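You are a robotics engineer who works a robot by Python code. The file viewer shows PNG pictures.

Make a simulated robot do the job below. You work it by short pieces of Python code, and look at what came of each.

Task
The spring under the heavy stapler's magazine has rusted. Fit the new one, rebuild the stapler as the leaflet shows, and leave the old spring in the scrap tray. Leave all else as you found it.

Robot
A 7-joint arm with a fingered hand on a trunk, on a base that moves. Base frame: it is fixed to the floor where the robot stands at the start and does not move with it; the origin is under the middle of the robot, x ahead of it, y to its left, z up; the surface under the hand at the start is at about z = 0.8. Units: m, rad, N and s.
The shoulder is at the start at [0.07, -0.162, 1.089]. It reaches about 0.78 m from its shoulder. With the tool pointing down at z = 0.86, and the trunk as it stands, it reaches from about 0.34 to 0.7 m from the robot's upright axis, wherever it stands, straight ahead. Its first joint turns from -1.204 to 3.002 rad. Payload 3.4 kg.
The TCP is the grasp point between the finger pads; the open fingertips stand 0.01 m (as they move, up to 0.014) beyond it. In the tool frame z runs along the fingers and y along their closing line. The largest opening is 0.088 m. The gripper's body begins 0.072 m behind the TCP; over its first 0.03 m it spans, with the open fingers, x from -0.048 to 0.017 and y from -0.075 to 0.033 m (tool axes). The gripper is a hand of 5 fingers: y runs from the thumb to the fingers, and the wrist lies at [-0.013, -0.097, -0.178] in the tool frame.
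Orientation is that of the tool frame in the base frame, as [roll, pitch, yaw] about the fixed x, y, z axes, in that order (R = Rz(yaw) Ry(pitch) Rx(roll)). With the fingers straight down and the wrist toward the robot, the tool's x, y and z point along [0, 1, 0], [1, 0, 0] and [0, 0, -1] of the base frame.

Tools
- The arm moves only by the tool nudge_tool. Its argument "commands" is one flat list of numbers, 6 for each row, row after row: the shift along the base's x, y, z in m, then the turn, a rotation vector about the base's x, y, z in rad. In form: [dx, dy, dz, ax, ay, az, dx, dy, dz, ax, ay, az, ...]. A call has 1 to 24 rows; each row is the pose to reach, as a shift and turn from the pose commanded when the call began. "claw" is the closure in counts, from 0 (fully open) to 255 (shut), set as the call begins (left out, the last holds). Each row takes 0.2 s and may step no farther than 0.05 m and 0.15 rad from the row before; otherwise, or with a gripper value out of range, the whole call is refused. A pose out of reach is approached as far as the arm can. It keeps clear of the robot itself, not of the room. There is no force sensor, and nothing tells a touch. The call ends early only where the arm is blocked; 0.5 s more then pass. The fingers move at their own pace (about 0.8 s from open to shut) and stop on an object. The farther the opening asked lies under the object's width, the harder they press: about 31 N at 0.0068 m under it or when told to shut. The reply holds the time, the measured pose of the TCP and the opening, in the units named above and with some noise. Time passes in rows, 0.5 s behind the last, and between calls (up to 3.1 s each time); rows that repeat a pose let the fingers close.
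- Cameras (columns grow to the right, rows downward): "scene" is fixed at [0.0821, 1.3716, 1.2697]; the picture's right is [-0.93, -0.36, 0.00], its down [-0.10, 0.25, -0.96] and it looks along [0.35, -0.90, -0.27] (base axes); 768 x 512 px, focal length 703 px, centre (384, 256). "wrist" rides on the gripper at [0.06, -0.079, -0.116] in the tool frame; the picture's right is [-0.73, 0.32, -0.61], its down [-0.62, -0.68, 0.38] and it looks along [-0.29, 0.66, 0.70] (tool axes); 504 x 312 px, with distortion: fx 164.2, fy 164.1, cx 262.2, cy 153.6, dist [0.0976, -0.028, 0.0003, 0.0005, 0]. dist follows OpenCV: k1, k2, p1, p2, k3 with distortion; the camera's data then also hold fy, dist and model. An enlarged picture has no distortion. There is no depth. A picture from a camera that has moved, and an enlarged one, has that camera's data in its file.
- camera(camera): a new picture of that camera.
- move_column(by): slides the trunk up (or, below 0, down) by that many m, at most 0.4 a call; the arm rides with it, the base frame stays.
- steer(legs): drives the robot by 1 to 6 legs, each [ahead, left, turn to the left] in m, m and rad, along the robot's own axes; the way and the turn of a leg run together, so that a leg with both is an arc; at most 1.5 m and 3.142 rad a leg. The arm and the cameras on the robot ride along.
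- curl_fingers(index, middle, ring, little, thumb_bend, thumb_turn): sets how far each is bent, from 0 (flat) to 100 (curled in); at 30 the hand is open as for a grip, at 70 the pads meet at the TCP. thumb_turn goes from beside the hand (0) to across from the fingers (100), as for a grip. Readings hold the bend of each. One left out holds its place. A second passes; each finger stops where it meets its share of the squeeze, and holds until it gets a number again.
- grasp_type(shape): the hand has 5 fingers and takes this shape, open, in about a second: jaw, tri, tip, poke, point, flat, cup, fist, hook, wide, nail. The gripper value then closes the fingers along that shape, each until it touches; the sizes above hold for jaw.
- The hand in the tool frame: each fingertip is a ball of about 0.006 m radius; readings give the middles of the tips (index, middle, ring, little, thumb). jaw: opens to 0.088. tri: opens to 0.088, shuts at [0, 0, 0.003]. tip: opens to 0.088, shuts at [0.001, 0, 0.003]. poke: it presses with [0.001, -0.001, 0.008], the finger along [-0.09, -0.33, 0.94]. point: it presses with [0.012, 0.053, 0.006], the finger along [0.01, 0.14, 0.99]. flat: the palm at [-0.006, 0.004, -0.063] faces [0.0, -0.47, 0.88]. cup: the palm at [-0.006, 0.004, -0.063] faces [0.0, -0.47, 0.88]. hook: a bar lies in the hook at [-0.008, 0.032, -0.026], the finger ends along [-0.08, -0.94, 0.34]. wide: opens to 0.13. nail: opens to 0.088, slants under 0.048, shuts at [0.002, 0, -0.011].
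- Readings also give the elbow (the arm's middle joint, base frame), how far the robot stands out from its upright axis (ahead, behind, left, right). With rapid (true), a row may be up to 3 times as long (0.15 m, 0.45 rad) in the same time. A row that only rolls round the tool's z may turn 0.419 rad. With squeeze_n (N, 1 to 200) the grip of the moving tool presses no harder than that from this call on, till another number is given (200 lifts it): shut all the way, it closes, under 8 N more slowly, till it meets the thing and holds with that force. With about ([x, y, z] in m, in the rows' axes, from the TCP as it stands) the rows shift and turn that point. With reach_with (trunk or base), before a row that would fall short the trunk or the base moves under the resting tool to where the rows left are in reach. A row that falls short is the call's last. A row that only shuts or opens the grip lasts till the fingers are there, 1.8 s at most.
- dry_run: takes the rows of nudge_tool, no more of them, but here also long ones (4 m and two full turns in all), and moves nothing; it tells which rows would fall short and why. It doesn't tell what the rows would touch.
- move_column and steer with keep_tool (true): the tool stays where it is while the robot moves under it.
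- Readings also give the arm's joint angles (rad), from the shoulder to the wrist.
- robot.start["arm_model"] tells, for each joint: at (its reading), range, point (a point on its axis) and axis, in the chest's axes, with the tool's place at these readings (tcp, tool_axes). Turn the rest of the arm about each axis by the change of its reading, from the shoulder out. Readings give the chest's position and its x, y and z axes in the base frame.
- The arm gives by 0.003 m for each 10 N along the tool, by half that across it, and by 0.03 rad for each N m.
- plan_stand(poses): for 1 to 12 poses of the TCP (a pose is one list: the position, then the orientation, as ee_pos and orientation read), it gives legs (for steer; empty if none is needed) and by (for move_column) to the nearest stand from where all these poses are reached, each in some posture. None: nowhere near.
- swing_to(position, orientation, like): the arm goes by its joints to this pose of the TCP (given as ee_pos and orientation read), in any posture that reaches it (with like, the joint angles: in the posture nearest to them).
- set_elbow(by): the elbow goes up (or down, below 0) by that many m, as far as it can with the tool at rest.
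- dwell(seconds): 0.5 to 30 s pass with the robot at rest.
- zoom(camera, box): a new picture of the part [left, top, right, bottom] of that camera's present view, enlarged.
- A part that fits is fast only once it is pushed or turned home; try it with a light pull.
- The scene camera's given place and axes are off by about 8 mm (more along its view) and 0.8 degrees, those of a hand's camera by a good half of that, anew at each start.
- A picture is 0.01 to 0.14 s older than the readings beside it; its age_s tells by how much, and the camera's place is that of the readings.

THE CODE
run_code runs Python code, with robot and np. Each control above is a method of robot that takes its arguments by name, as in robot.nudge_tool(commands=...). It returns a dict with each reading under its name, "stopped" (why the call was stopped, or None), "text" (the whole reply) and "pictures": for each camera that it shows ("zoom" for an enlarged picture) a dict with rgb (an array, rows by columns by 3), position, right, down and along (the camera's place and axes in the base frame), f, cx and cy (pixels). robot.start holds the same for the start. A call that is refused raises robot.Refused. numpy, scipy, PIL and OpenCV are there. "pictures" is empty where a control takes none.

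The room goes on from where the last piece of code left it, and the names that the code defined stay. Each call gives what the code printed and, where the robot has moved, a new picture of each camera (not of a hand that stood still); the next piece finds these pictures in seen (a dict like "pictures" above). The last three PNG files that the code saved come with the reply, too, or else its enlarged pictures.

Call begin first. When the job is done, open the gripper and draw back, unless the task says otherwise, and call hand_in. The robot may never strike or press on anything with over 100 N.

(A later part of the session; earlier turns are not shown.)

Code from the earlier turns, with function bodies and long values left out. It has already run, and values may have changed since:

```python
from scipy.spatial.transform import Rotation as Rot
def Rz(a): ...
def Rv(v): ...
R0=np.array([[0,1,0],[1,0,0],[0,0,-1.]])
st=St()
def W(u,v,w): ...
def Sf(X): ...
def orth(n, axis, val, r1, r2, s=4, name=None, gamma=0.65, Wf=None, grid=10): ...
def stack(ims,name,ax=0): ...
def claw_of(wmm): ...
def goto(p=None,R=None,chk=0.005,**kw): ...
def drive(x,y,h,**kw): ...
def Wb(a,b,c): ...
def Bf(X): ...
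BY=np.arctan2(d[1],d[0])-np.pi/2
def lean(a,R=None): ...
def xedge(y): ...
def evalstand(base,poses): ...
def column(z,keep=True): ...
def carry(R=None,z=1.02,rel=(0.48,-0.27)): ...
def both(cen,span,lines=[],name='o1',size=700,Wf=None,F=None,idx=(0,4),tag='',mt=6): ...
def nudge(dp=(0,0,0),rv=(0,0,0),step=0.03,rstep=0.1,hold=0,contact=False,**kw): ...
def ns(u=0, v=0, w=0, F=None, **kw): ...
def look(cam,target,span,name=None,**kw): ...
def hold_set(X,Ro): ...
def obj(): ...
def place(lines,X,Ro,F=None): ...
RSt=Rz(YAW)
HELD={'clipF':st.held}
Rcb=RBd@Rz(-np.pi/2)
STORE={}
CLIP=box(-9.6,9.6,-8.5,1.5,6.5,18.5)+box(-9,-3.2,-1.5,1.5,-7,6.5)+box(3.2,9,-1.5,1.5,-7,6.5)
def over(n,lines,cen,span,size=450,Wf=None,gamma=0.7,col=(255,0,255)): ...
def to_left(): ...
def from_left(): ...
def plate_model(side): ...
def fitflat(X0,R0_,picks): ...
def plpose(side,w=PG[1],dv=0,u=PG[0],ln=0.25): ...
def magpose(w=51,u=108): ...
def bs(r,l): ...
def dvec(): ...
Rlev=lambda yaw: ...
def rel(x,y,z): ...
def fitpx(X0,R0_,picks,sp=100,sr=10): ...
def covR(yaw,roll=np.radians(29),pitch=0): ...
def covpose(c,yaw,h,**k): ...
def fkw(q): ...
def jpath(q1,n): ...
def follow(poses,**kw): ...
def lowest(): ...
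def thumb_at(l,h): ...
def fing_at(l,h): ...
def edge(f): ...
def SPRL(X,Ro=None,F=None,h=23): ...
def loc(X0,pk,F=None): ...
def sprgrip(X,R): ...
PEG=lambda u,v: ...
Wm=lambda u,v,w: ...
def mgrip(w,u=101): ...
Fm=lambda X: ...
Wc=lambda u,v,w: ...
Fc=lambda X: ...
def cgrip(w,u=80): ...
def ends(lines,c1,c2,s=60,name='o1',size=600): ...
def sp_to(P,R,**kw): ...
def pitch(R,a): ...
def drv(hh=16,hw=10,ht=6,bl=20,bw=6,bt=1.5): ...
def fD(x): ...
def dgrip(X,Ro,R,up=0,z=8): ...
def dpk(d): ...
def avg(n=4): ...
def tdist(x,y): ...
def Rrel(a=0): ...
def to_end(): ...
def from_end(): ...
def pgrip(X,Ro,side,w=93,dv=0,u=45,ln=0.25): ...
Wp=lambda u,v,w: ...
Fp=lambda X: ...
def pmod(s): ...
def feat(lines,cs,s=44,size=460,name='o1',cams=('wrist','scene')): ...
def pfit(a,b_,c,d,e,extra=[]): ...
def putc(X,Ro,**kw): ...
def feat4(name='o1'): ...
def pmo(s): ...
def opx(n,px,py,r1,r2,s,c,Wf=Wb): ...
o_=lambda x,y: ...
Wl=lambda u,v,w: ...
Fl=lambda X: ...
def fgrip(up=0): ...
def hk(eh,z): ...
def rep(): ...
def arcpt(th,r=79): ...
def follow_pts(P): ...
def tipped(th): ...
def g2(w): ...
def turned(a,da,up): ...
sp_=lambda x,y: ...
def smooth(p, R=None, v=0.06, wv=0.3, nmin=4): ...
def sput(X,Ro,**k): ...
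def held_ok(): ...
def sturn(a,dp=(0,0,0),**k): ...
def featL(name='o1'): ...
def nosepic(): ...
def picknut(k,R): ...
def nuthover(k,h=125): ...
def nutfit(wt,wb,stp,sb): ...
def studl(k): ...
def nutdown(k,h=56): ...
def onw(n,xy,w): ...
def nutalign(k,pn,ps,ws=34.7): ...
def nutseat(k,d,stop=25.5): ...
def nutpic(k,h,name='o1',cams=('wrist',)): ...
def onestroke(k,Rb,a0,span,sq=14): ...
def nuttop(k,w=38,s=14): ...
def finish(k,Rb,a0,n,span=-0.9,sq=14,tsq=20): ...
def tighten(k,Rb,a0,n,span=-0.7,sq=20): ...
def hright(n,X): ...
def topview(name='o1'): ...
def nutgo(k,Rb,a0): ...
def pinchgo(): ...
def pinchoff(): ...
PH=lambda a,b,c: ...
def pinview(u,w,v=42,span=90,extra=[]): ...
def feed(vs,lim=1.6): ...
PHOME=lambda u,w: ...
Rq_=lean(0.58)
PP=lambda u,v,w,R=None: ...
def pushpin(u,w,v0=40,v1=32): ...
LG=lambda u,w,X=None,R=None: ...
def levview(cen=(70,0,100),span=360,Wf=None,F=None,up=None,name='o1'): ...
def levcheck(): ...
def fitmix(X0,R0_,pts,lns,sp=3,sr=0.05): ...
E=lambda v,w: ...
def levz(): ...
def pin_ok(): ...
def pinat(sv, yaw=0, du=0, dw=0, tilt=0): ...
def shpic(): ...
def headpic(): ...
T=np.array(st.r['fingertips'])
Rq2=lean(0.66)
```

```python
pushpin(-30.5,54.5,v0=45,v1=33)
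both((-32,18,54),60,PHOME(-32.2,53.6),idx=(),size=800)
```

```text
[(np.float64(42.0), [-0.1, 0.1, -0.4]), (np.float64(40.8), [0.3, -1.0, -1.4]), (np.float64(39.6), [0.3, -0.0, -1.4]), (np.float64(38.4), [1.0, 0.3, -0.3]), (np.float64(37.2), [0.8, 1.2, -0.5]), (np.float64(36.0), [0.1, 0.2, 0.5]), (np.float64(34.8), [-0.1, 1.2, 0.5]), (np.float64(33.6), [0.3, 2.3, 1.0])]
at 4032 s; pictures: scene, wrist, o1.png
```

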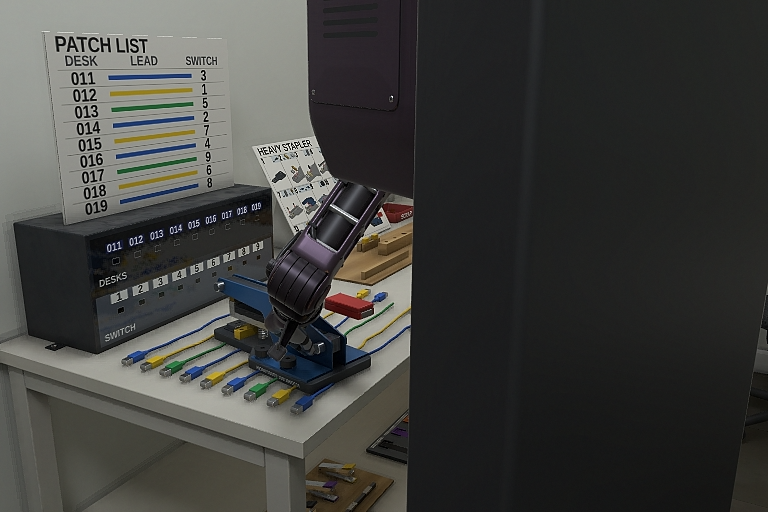

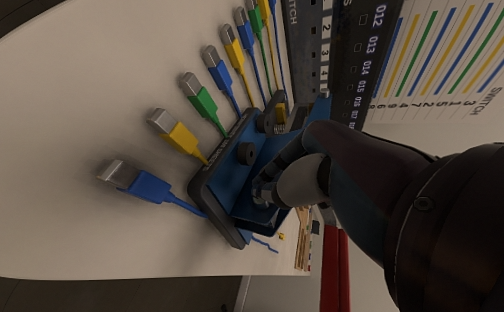

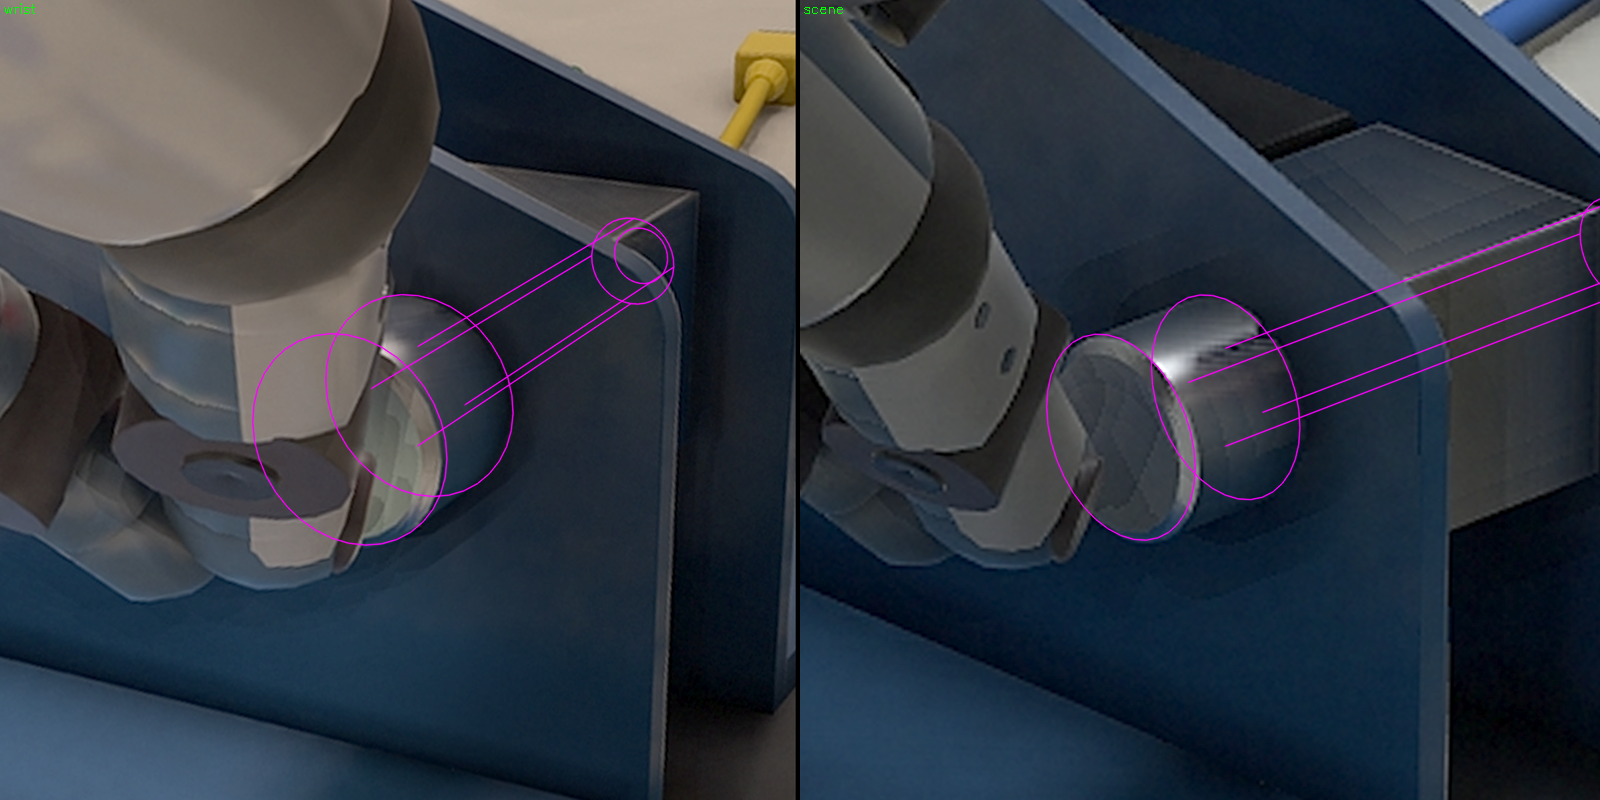

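```python
nudge(hold=1)
goto(PP(-32,60,80,Rq2),Rq2,step=0.012); goto(PP(-10,70,125,Rq2),Rq2); goto(PP(80,70,170,Rq2),Rq2); goto(W(120,30,215),lean(0.3))
drive(0.155,0.75,-0.13,keep_tool=True); column(1.30)
print(st.r['robot x, y, heading'],Sf(st.p),st.q)
Rc=lean(-0.45)
goto(W(110,-50,205),Rc)
print(st.q)
B_=(0.155,0.75,-0.13,1.30)
for a in (-0.45,-0.55,-0.65):
    R=lean(a); print(a,evalstand(B_,[(PP(-32,-23,66,R),R),(PP(-32,-50,100,R),R),(PP(204,-23,110,R),R)]))
print([ (np.array(l).min(0),np.array(l).max(0)) for l in CLIP])
print(STORE['clipR'], HELD['clipR'])
```

```text
[0.1548, 0.7566, -0.144] [118.7897  26.6799 216.2219] [ 1.623  0.819 -2.033  1.876  0.744 -1.312  1.44 ]
[ 1.504  1.316 -2.007  1.765  1.087 -0.346  1.136]
-0.45 [0.56, 0.5, 0.74]
-0.55 [0.62, 0.56, 0.67]
-0.65 [0.69, 0.62, 0.58]
[(array([-9.6, -8.5,  6.5]), array([-9.6, -8.5, 18.5])), (array([-9.6, -8.5,  6.5]), array([-9.6,  1.5,  6.5])), (array([-9.6, -8.5,  6.5]), array([ 9.6, -8.5,  6.5])), (array([-9.6, -8.5, 18.5]), array([-9.6,  1.5, 18.5])), (array([-9.6, -8.5, 18.5]), array([ 9.6, -8.5, 18.5])), (array([-9.6,  1.5,  6.5]), array([-9.6,  1.5, 18.5])), (array([-9.6,  1.5,  6.5]), array([9.6, 1.5, 6.5])), (array([-9.6,  1.5, 18.5]), array([ 9.6,  1.5, 18.5])), (array([ 9.6, -8.5,  6.5]), array([ 9.6, -8.5, 18.5])), (array([ 9.6, -8.5,  6.5]), array([9.6, 1.5, 6.5])), (array([ 9.6, -8.5, 18.5]), array([ 9.6,  1.5, 18.5])), (array([9.6, 1.5, 6.5]), array([ 9.6,  1.5, 18.5])), (array([-9. , -1.5, -7. ]), array([-9. , -1.5,  6.5])), (array([-9. , -1.5, -7. ]), array([-9. ,  1.5, -7. ])), (array([-9. , -1.5, -7. ]), array([-3.2, -1.5, -7. ])), (array([-9. , -1.5,  6.5]), array([-9. ,  1.5,  6.5])), (array([-9. , -1.5,  6.5]), array([-3.2, -1.5,  6.5])), (array([-9. ,  1.5, -7. ]), array([-9. ,  1.5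,  6.5])), (array([-9. ,  1.5, -7. ]), array([-3.2,  1.5, -7. ])), (array([-9. ,  1.5,  6.5]), array([-3.2,  1.5,  6.5])), (array([-3.2, -1.5, -7. ]), array([-3.2, -1.5,  6.5])), (array([-3.2, -1.5, -7. ]), array([-3.2,  1.5, -7. ])), (array([-3.2, -1.5,  6.5]), array([-3.2,  1.5,  6.5])), (array([-3.2,  1.5, -7. ]), array([-3.2,  1.5,  6.5])), (array([ 3.2, -1.5, -7. ]), array([ 3.2, -1.5,  6.5])), (array([ 3.2, -1.5, -7. ]), array([ 3.2,  1.5, -7. ])), (array([ 3.2, -1.5, -7. ]), array([ 9. , -1.5, -7. ])), (array([ 3.2, -1.5,  6.5]), array([3.2, 1.5, 6.5])), (array([ 3.2, -1.5,  6.5]), array([ 9. , -1.5,  6.5])), (array([ 3.2,  1.5, -7. ]), array([3.2, 1.5, 6.5])), (array([ 3.2,  1.5, -7. ]), array([ 9. ,  1.5, -7. ])), (array([3.2, 1.5, 6.5]), array([9. , 1.5, 6.5])), (array([ 9. , -1.5, -7. ]), array([ 9. , -1.5,  6.5])), (array([ 9. , -1.5, -7. ]), array([ 9. ,  1.5, -7. ])), (array([ 9. , -1.5,  6.5]), array([9. , 1.5, 6.5])), (array([ 9. ,  1.5, -7. ]), array([9. , 1.5, 6.5]))]
{'tool': (array([ 0.6908, -0.2374,  0.8398]), array([[ 0.8931, -0.1344,  0.4294],
       [-0.1215, -0.9909, -0.0573],
       [ 0.4332, -0.001 , -0.9013]])), 'obj': (array([ 0.6953, -0.2379,  0.824 ]), array([[-0.1347,  0.9909,  0.0025],
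       [-0.9909, -0.1347, -0.0015],
       [-0.0011, -0.0027,  1.    ]])), 'base': [0.0826, 0.0904, 0.042, 1.287], 'q': array([ 1.056,  0.489, -1.719,  0.749,  0.656, -1.133,  2.662])} (array([-0.0028, -0.0001,  0.0162]), array([[-0.0003,  0.9001,  0.4357],
       [ 1.    ,  0.0003,  0.0001],
       [-0.    ,  0.4357, -0.9001]]))
at 4045 s; pictures: scene, wrist
```

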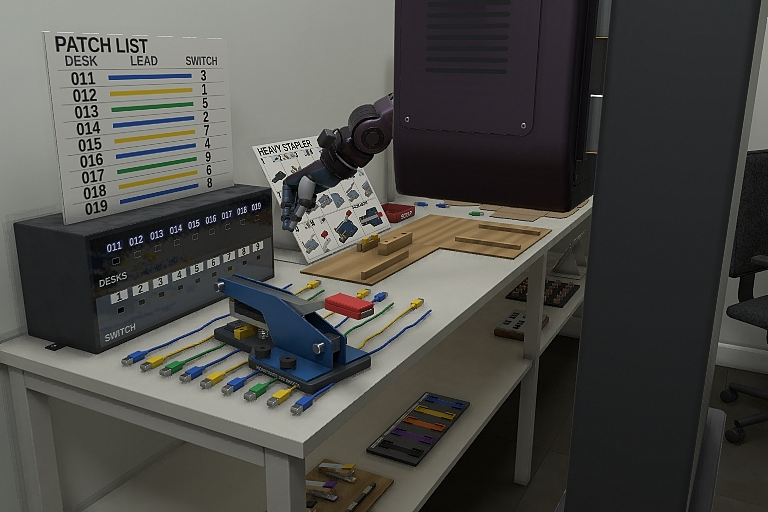

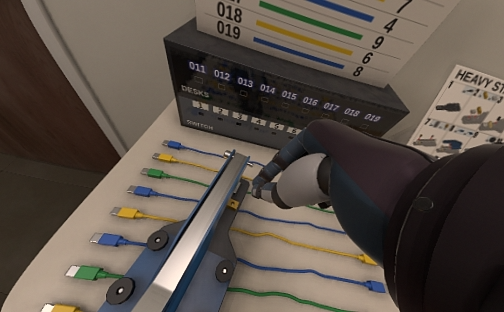

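```python
goto(PP(20,-65,170,Rc),Rc); goto(PP(-25,-55,120,Rc),Rc); goto(PP(-25,-36,88,Rc),Rc,step=0.012)
print(st.q)
V=look('wrist',W(-32,-19,54),0.07,'wrist_r',w=1100,h=1100,maxt=10,savef=False); print('cam',Sf(V['position']).round(1))
a=orth('wrist_r','w',53.6,(-55,-10),(-40,5),s=18)
b=over('wrist_r',PHOME(-32.2,53.6)+place(CLIP,W(-32.2,-19,53.6),RSt),(-32,-19,54),68,810,W)
stack([a,b],'o1',1)
```

```text
[ 0.956  1.363 -1.943  1.983 -0.417 -0.436  2.45 ]
cam [-105.8  -35.   226.4]
at 4050 s; pictures: scene, wrist, o1.png
```

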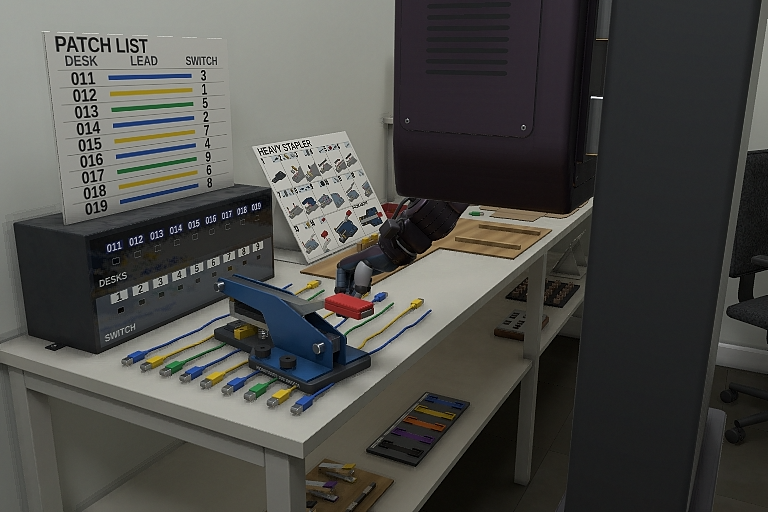

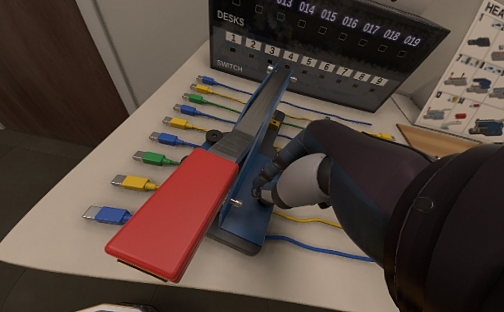

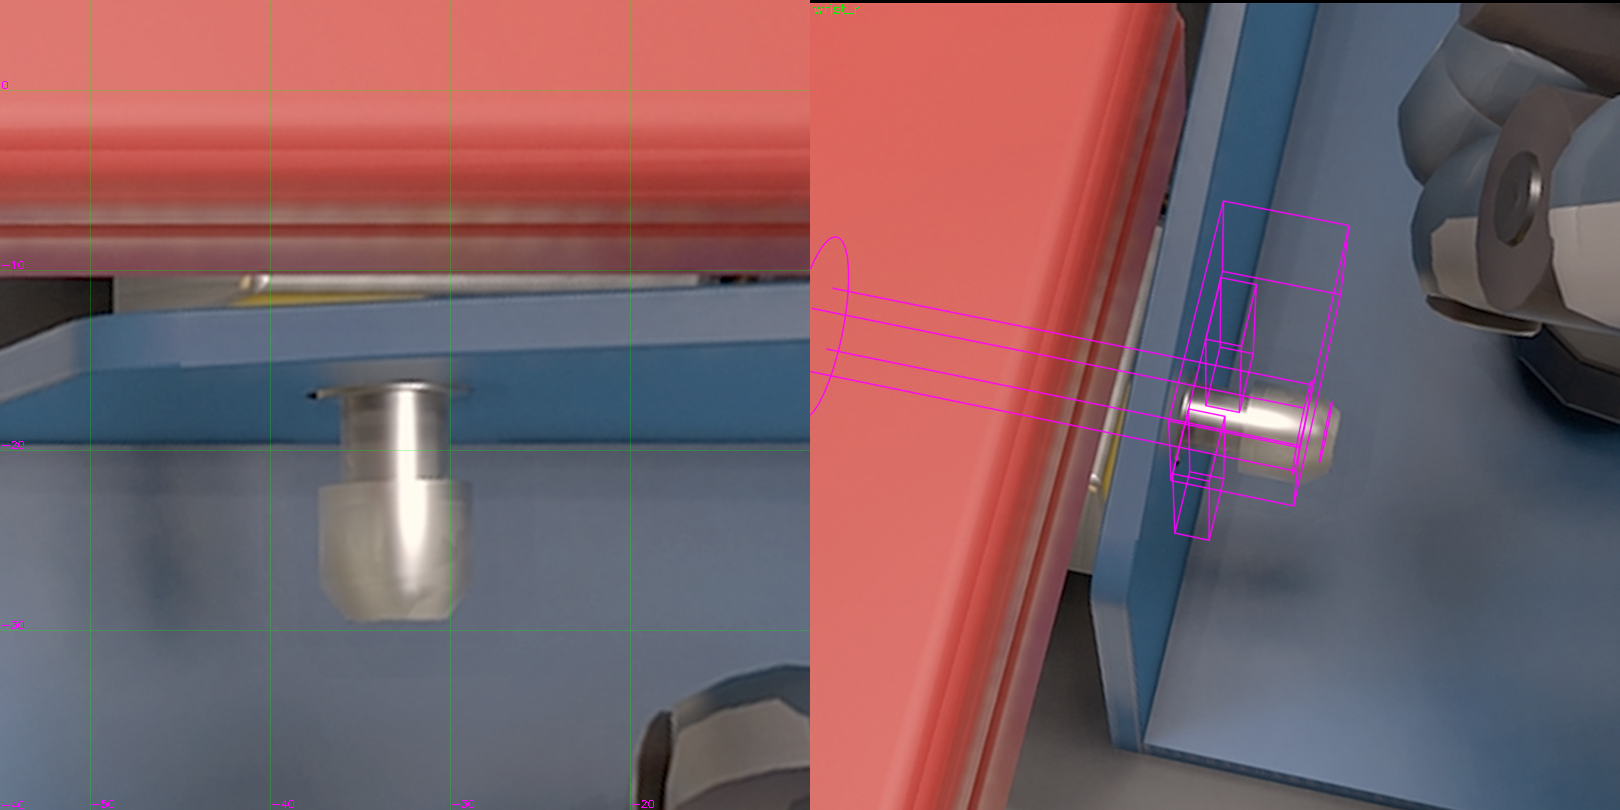

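```python
goto(PP(-25,-60,120,Rc),Rc,step=0.012); goto(PP(20,-80,200,Rc),Rc)
print(st.p, st.q)
bh=st.r['robot x, y, heading'][2]
Rcar=Rz(bh)@Rv([0.45,0,0])@R0
carry(Rcar,z=1.04); print(st.q)
drive(0.08,0.70,-0.135); print(st.r['robot x, y, heading'],st.p)
drive(0.08,0.11,0.05); print(st.r['robot x, y, heading'],st.p); column(1.29)
print(st.q)
```

```text
[0.5136 0.3749 1.0027] [ 1.283  1.607 -1.843  2.042  0.899 -0.339  1.196]
[ 1.379  1.372 -1.73   1.902  1.358 -0.492  0.763]
[0.0797, 0.6912, -0.129] [0.518  0.3646 1.0406]
[0.0784, 0.1093, 0.056] [ 0.5715 -0.1332  1.0402]
[ 1.389  1.382 -1.71   1.911  1.375 -0.518  0.754]
at 4061 s; pictures: scene, wrist
```

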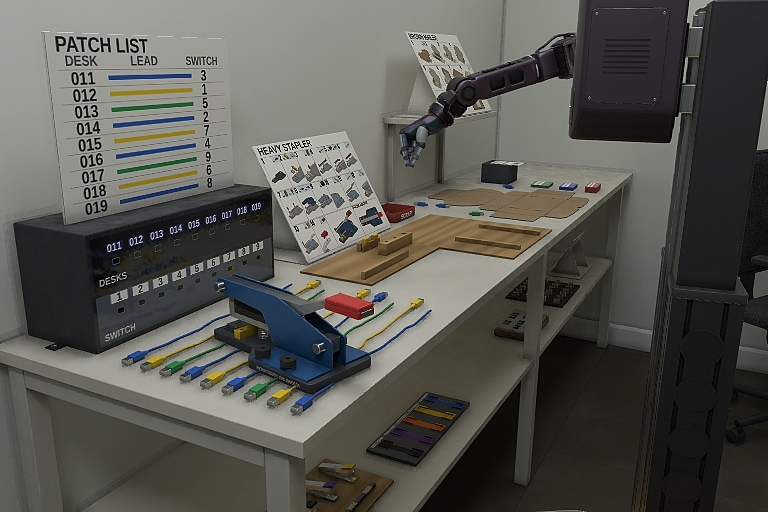

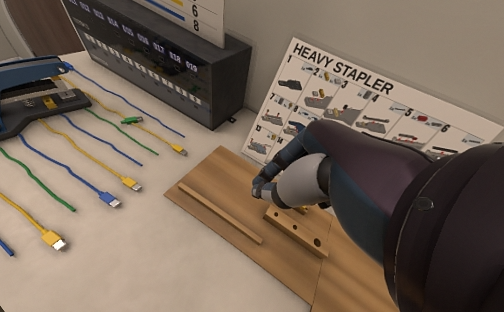

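```python
pS,RSl=STORE['clipR']['tool']; XcR,RcR=STORE['clipR']['obj']
print(Bf(pS),Bf(XcR)); print(Bf(STORE['clipF']['tool'][0]),Bf(STORE['clipF']['obj'][0]), HELD['clipF'][0])
goto(Wb(-40,10,190),Rz(0.05)@Rv([0.45,0,0])@R0); print(st.q)
nudge(claw=claw_of(32),squeeze_n=12,hold=2)
goto(pS+Rz(BY)@np.array([-0.02,0,0.07]),RSl); print(st.q)
goto(pS+Rz(BY)@np.array([-0.005,0,0.03]),RSl,step=0.012); print(st.q)
both((56.6,-25,35),110,place(CLIP,Wb(56.6,-39.5,21.8),Rcb)+place(CLIP,Wb(56.6,4.8,21.8),Rcb),Wf=Wb,F=Bf,size=900)
```

```text
[ 52.0112 -40.2759  39.7867] [ 56.5288 -40.1873  23.962 ]
[52.67    4.0787 38.4036] [56.8126  4.7715 23.0147] [-0.003  -0.0006  0.0157]
[ 1.26   1.272 -1.691  1.58   1.794 -0.419  0.239]
[ 1.068  0.763 -1.532  1.25   0.546 -1.417  2.67 ]
[ 1.016  0.637 -1.52   0.972  0.534 -1.257  2.615]
at 4069 s; pictures: scene, wrist, o1.png
```

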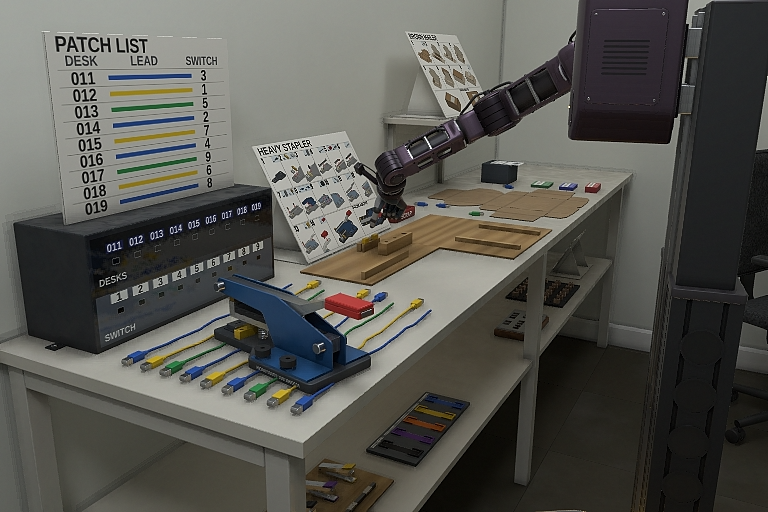

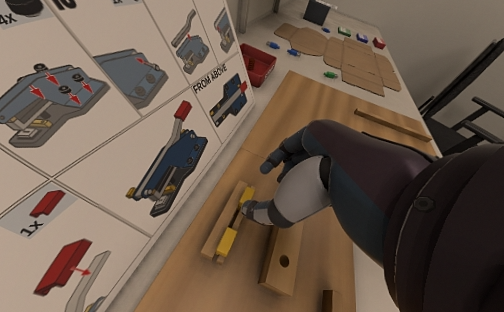

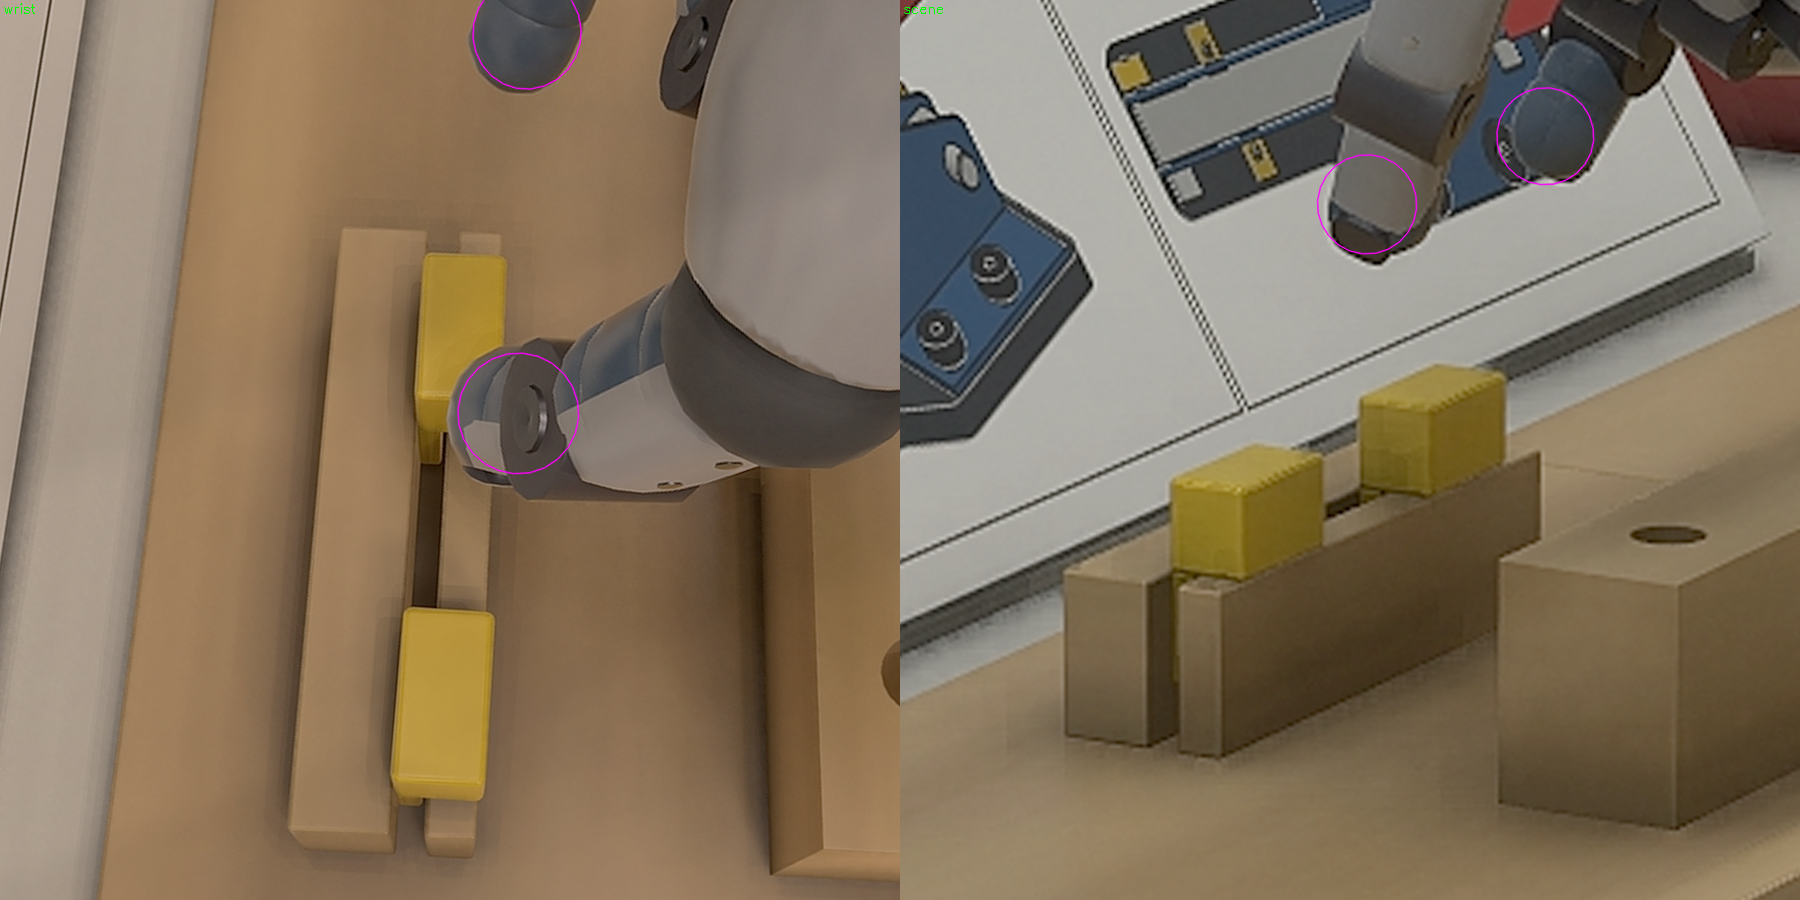

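```python
T=np.array(st.r['fingertips']); print((T*1000).round(1)[[0,4]], st.w, [Bf(st.p+st.R@T[i]).round(1) for i in (0,4)])
V=look('wrist',Wb(56,-39.5,30),0.06,'wrist_c',w=900,h=900,maxt=10,savef=False); print(Bf(V['position']))
a=orth('wrist_c','w',40.3,(40,70),(-60,-20),s=20,Wf=Wb,grid=5)
b=over('wrist_c',place(CLIP,Wb(56.6,-39.5,21.8),Rcb,Bf),(56,-39.5,30),58,800,Wb)
stack([a,b],'o1',1)
```

```text
[[  0.5  22.5   2.8]
 [  0.6 -23.5   2. ]] 0.0325 [array([ 49.9, -62.3,  67.6]), array([ 49.4, -16.3,  68.5])]
[ 53.3984  41.2901 207.0102]
at 4069 s; pictures: o1.png
```

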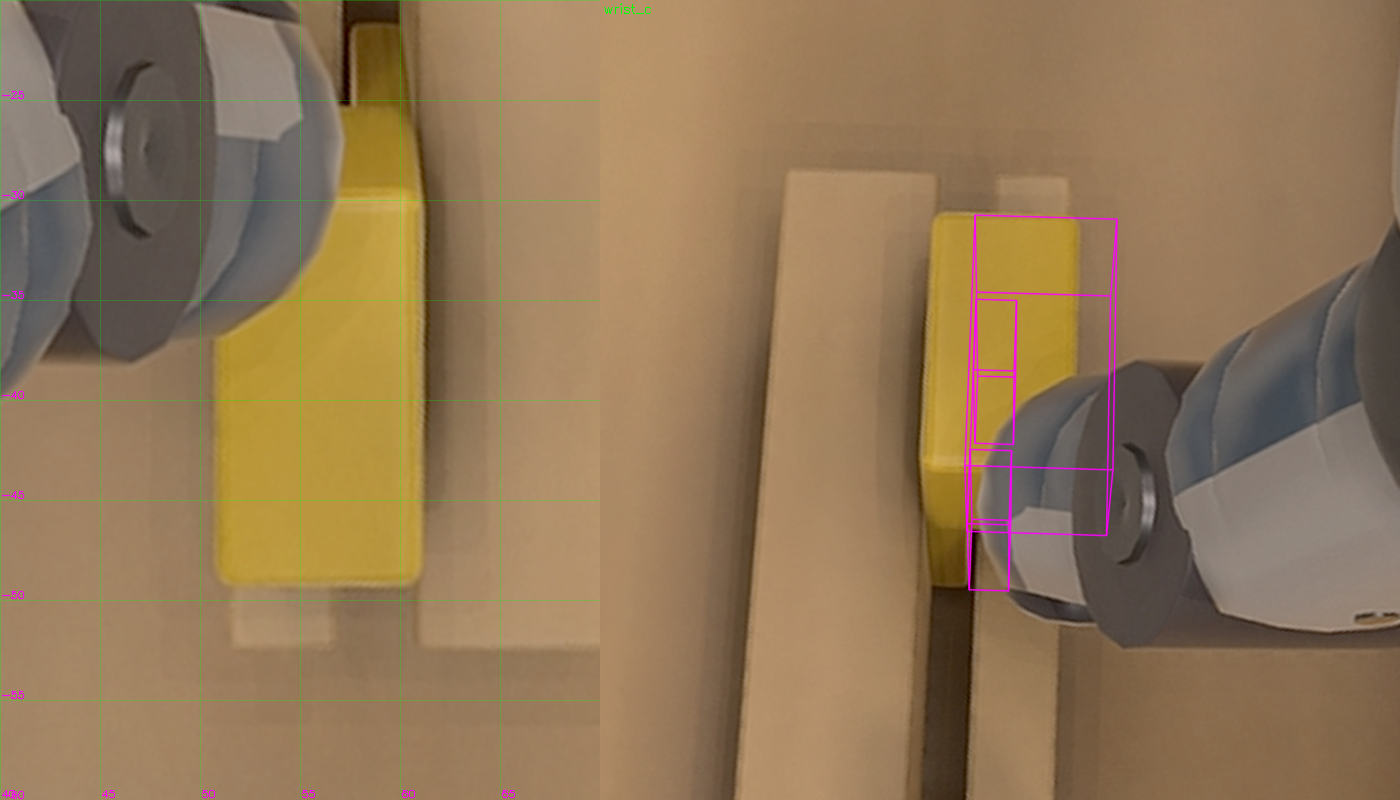

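```python
Xc=Wb(59.4,-39.5,21.8)
BO=np.array([0.0005,-0.0005,0.0025])
def ballto(X,R,**k): return goto(np.array(X)-R@BO,R,**k)
nudge(claw=claw_of(28),hold=2)
ballto(Wb(56,-39.5,55),RSl,step=0.008); ballto(Wb(56,-39.5,44),RSl,step=0.005,hold=1)
T=np.array(st.r['fingertips']); print((T*1000).round(1)[[0,4]], st.w, [Bf(st.p+st.R@T[i]).round(1) for i in (0,4)])
both((57,-39.5,35),70,place(CLIP,Xc,Rcb,Bf),Wf=Wb,F=Bf,size=900,mt=10)
```

```text
[[  0.1  20.4   3.3]
 [  0.6 -20.7   3.8]] 0.0279 [array([ 55.9, -60.5,  43.7]), array([ 56.5, -19.4,  43.5])]
at 4073 s; pictures: scene, wrist, o1.png
```

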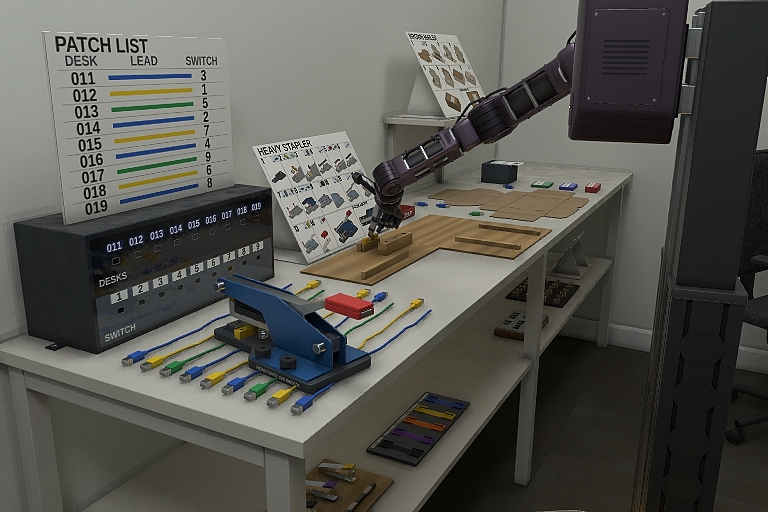

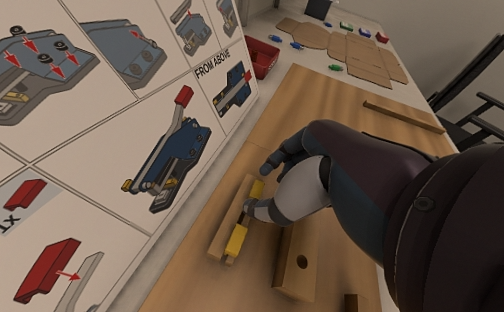

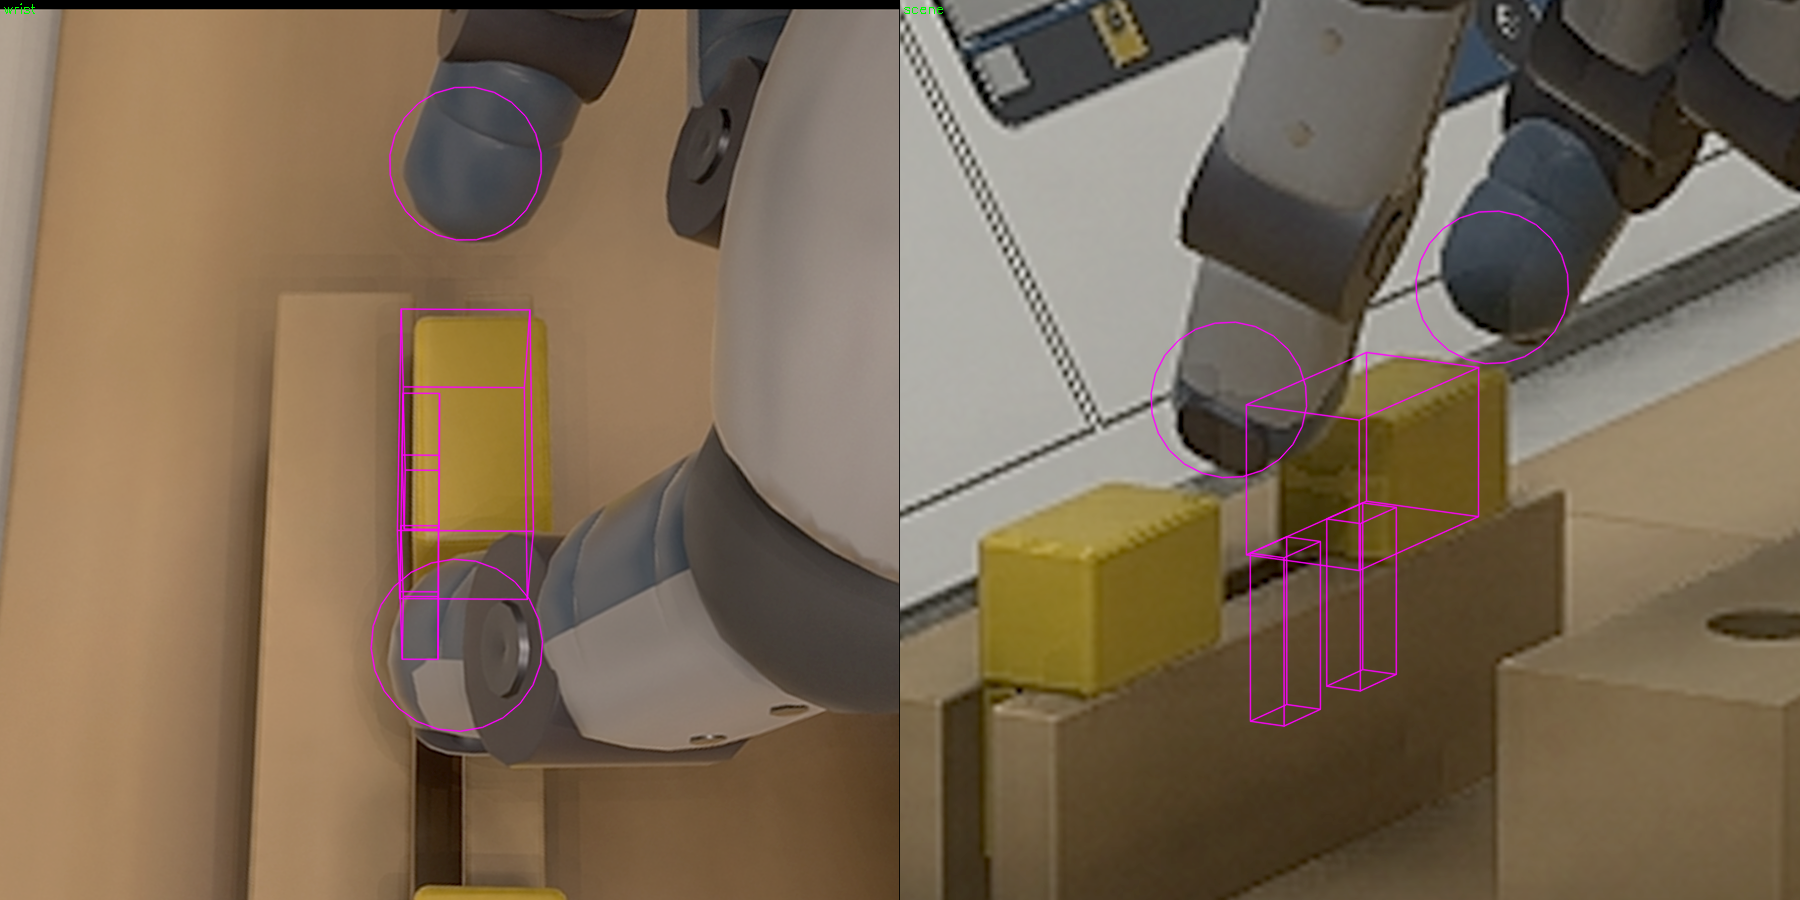

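```python
ballto(Wb(56,-39.2,35.8),RSl,step=0.003,hold=2); print(st.dev*1000)
nudge(claw=255,squeeze_n=11,hold=7,contact=True)
T=np.array(st.r['fingertips']); print((T*1000).round(1)[[0,4]], st.w, [Bf(st.p+st.R@T[i]).round(1) for i in (0,4)], st.dev*1000)
both((57,-39.5,35),70,place(CLIP,Xc,Rcb,Bf),Wf=Wb,F=Bf,size=900,mt=10)
```

```text
[-0.67   -1.5375  0.2514]
[[ -0.4  13.6   3.3]
 [  0.4 -12.7   2.1]] 0.0151 [array([ 55.4, -53.7,  34.7]), array([ 55.6, -27.4,  36.2])] [-0.379  -1.0313  0.3873]
at 4076 s; pictures: scene, wrist, o1.png
```

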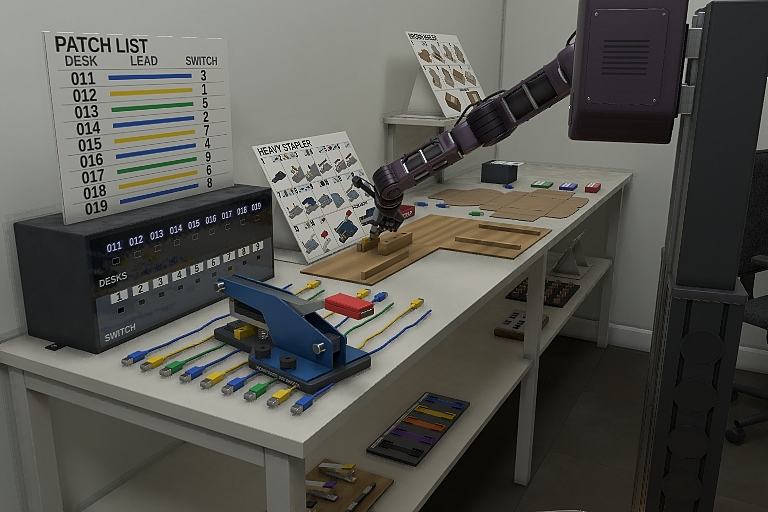

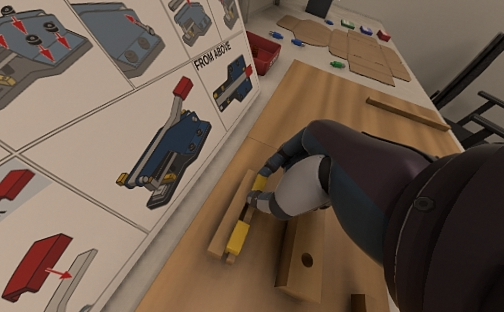

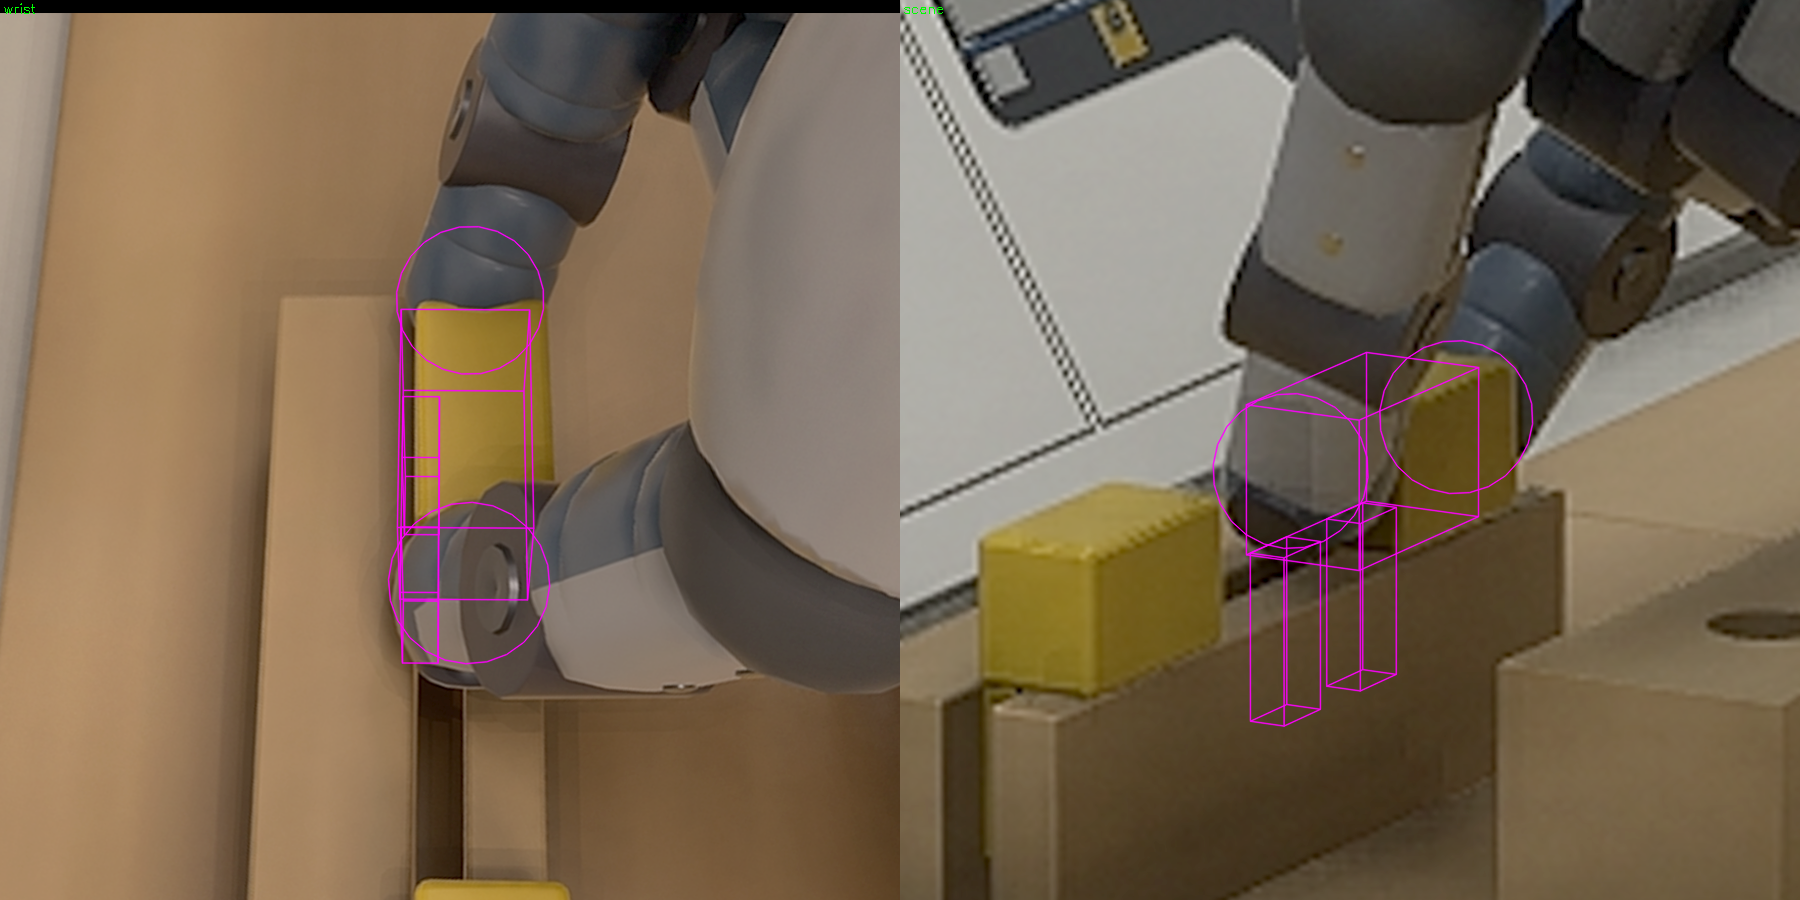

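```python
hold_set(Wb(58.8,-40.2,21.8),Rcb); print(st.held[0]*1000)
ns(0,0,10,F=BY,step=0.0025); ns(0,0,25,F=BY,step=0.005,hold=1); pin_ok()
T=np.array(st.r['fingertips']); print((T*1000).round(1)[[0,4]], st.w)
X,Ro=obj(); c=Bf(X); print(c)
both((c[0],c[1],c[2]+8),60,place(CLIP,X,Ro,Bf),Wf=Wb,F=Bf,size=900,mt=10,idx=(),tag='_c')
```

```text
[-2.9793  0.0951 16.4406]
[[ -0.4  13.6   3.3]
 [  0.4 -12.7   2.1]] 0.0151
[ 58.7169 -40.1389  56.8449]
at 4079 s; pictures: scene, wrist, o1.png
```

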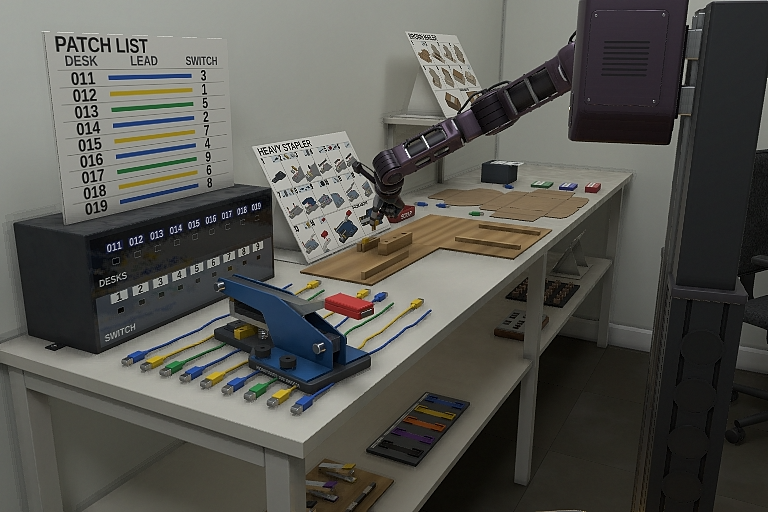

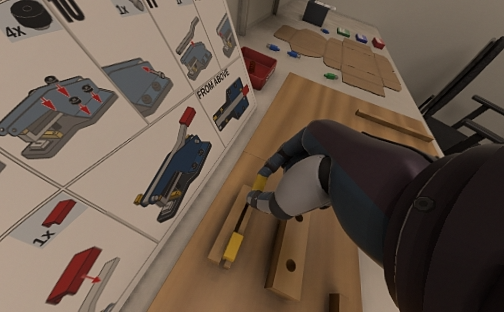

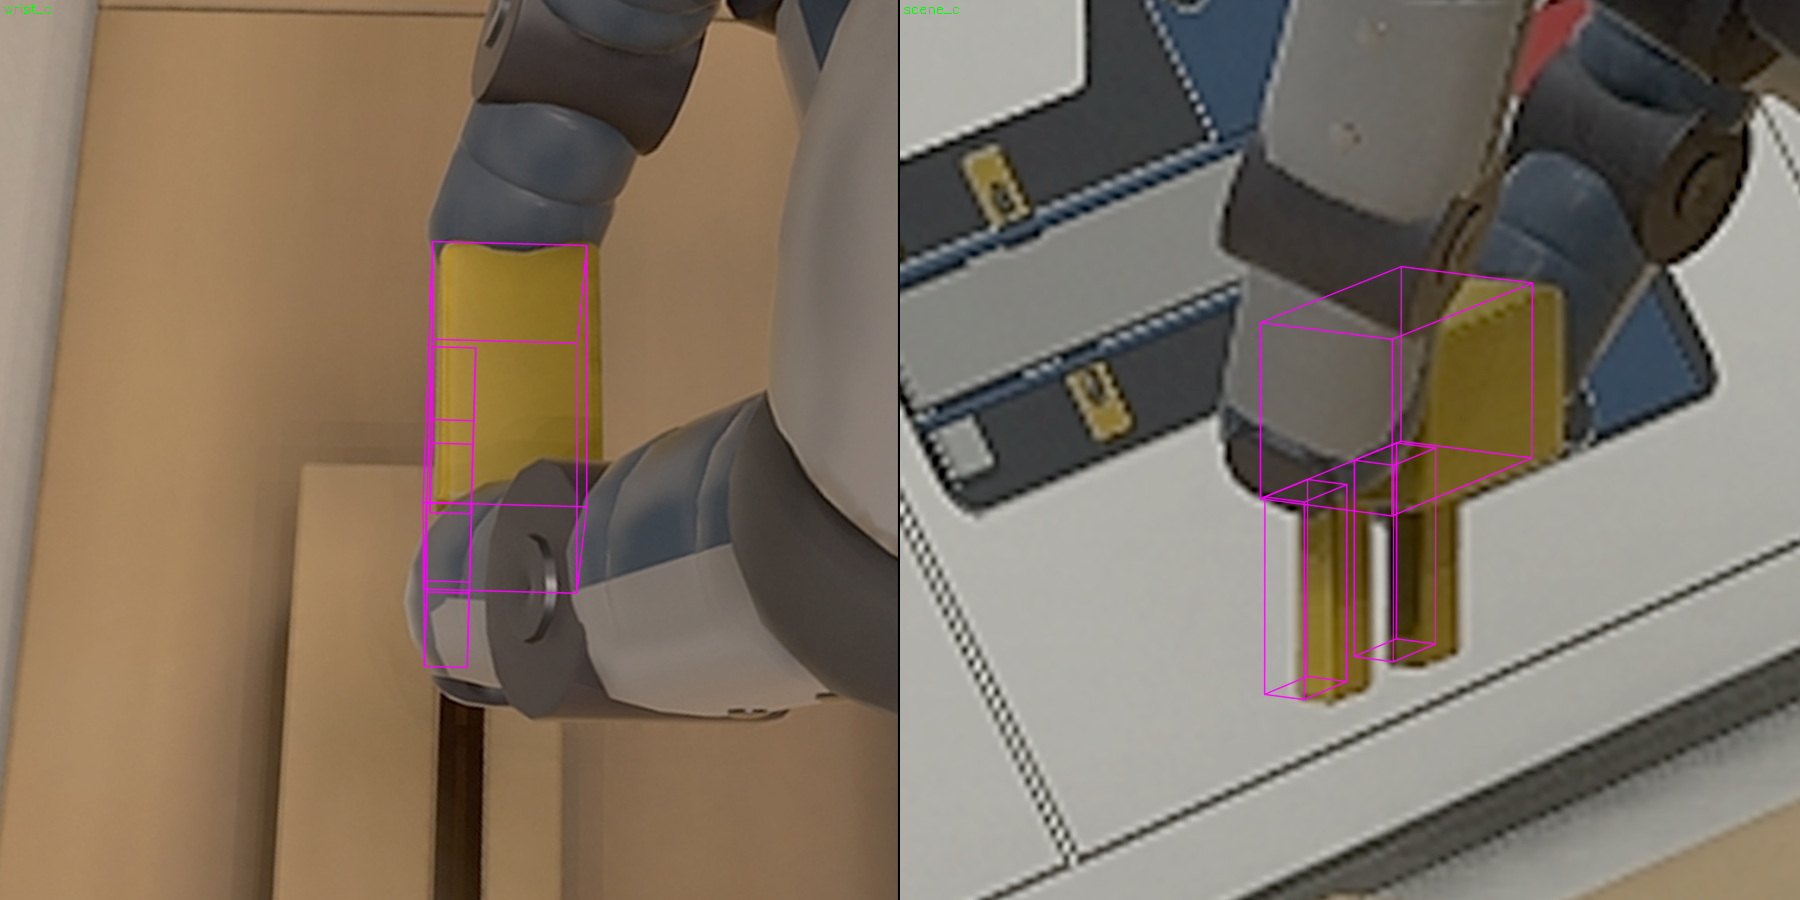

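```python
X,Ro=obj(); hold_set(X+Ro@np.array([0,-0.0007,0]),Ro)
def to_stapler():
    smooth(st.p+Rz(BY)@np.array([-0.015,0,0.04]),v=0.08); pin_ok()
    smooth(Wb(-40,10,190),Rz(0.05)@Rv([0.45,0,0])@R0,v=0.12,wv=0.5); pin_ok(); print(st.q)
    smooth(rel(0.48,-0.27,1.03),v=0.1); pin_ok()
    drive(0.08,0.70,-0.135); pin_ok(); print(st.r['robot x, y, heading'],Sf(st.p))
    drive(0.155,0.75,-0.13); pin_ok(); print(st.r['robot x, y, heading'],Sf(st.p)); column(1.30); print(st.q)
to_stapler()
X,Ro=obj(); print(Sf(X), np.degrees(Rot.from_matrix(RSt.T@Ro).as_rotvec()))
```

```text
[ 1.489  1.265 -1.974  1.597  1.892 -0.349  0.208]
[0.0833, 0.6983, -0.14] [ 29.2606 -86.5451 229.6313]
[0.1591, 0.7508, -0.13] [ 81.535   -7.112  230.5528]
[ 1.6    1.353 -1.998  1.894  1.372 -0.422  0.773]
[ 80.8221  -3.374  214.4608] [ 0.198  -0.1803 12.51  ]
at 4094 s; pictures: scene, wrist
```

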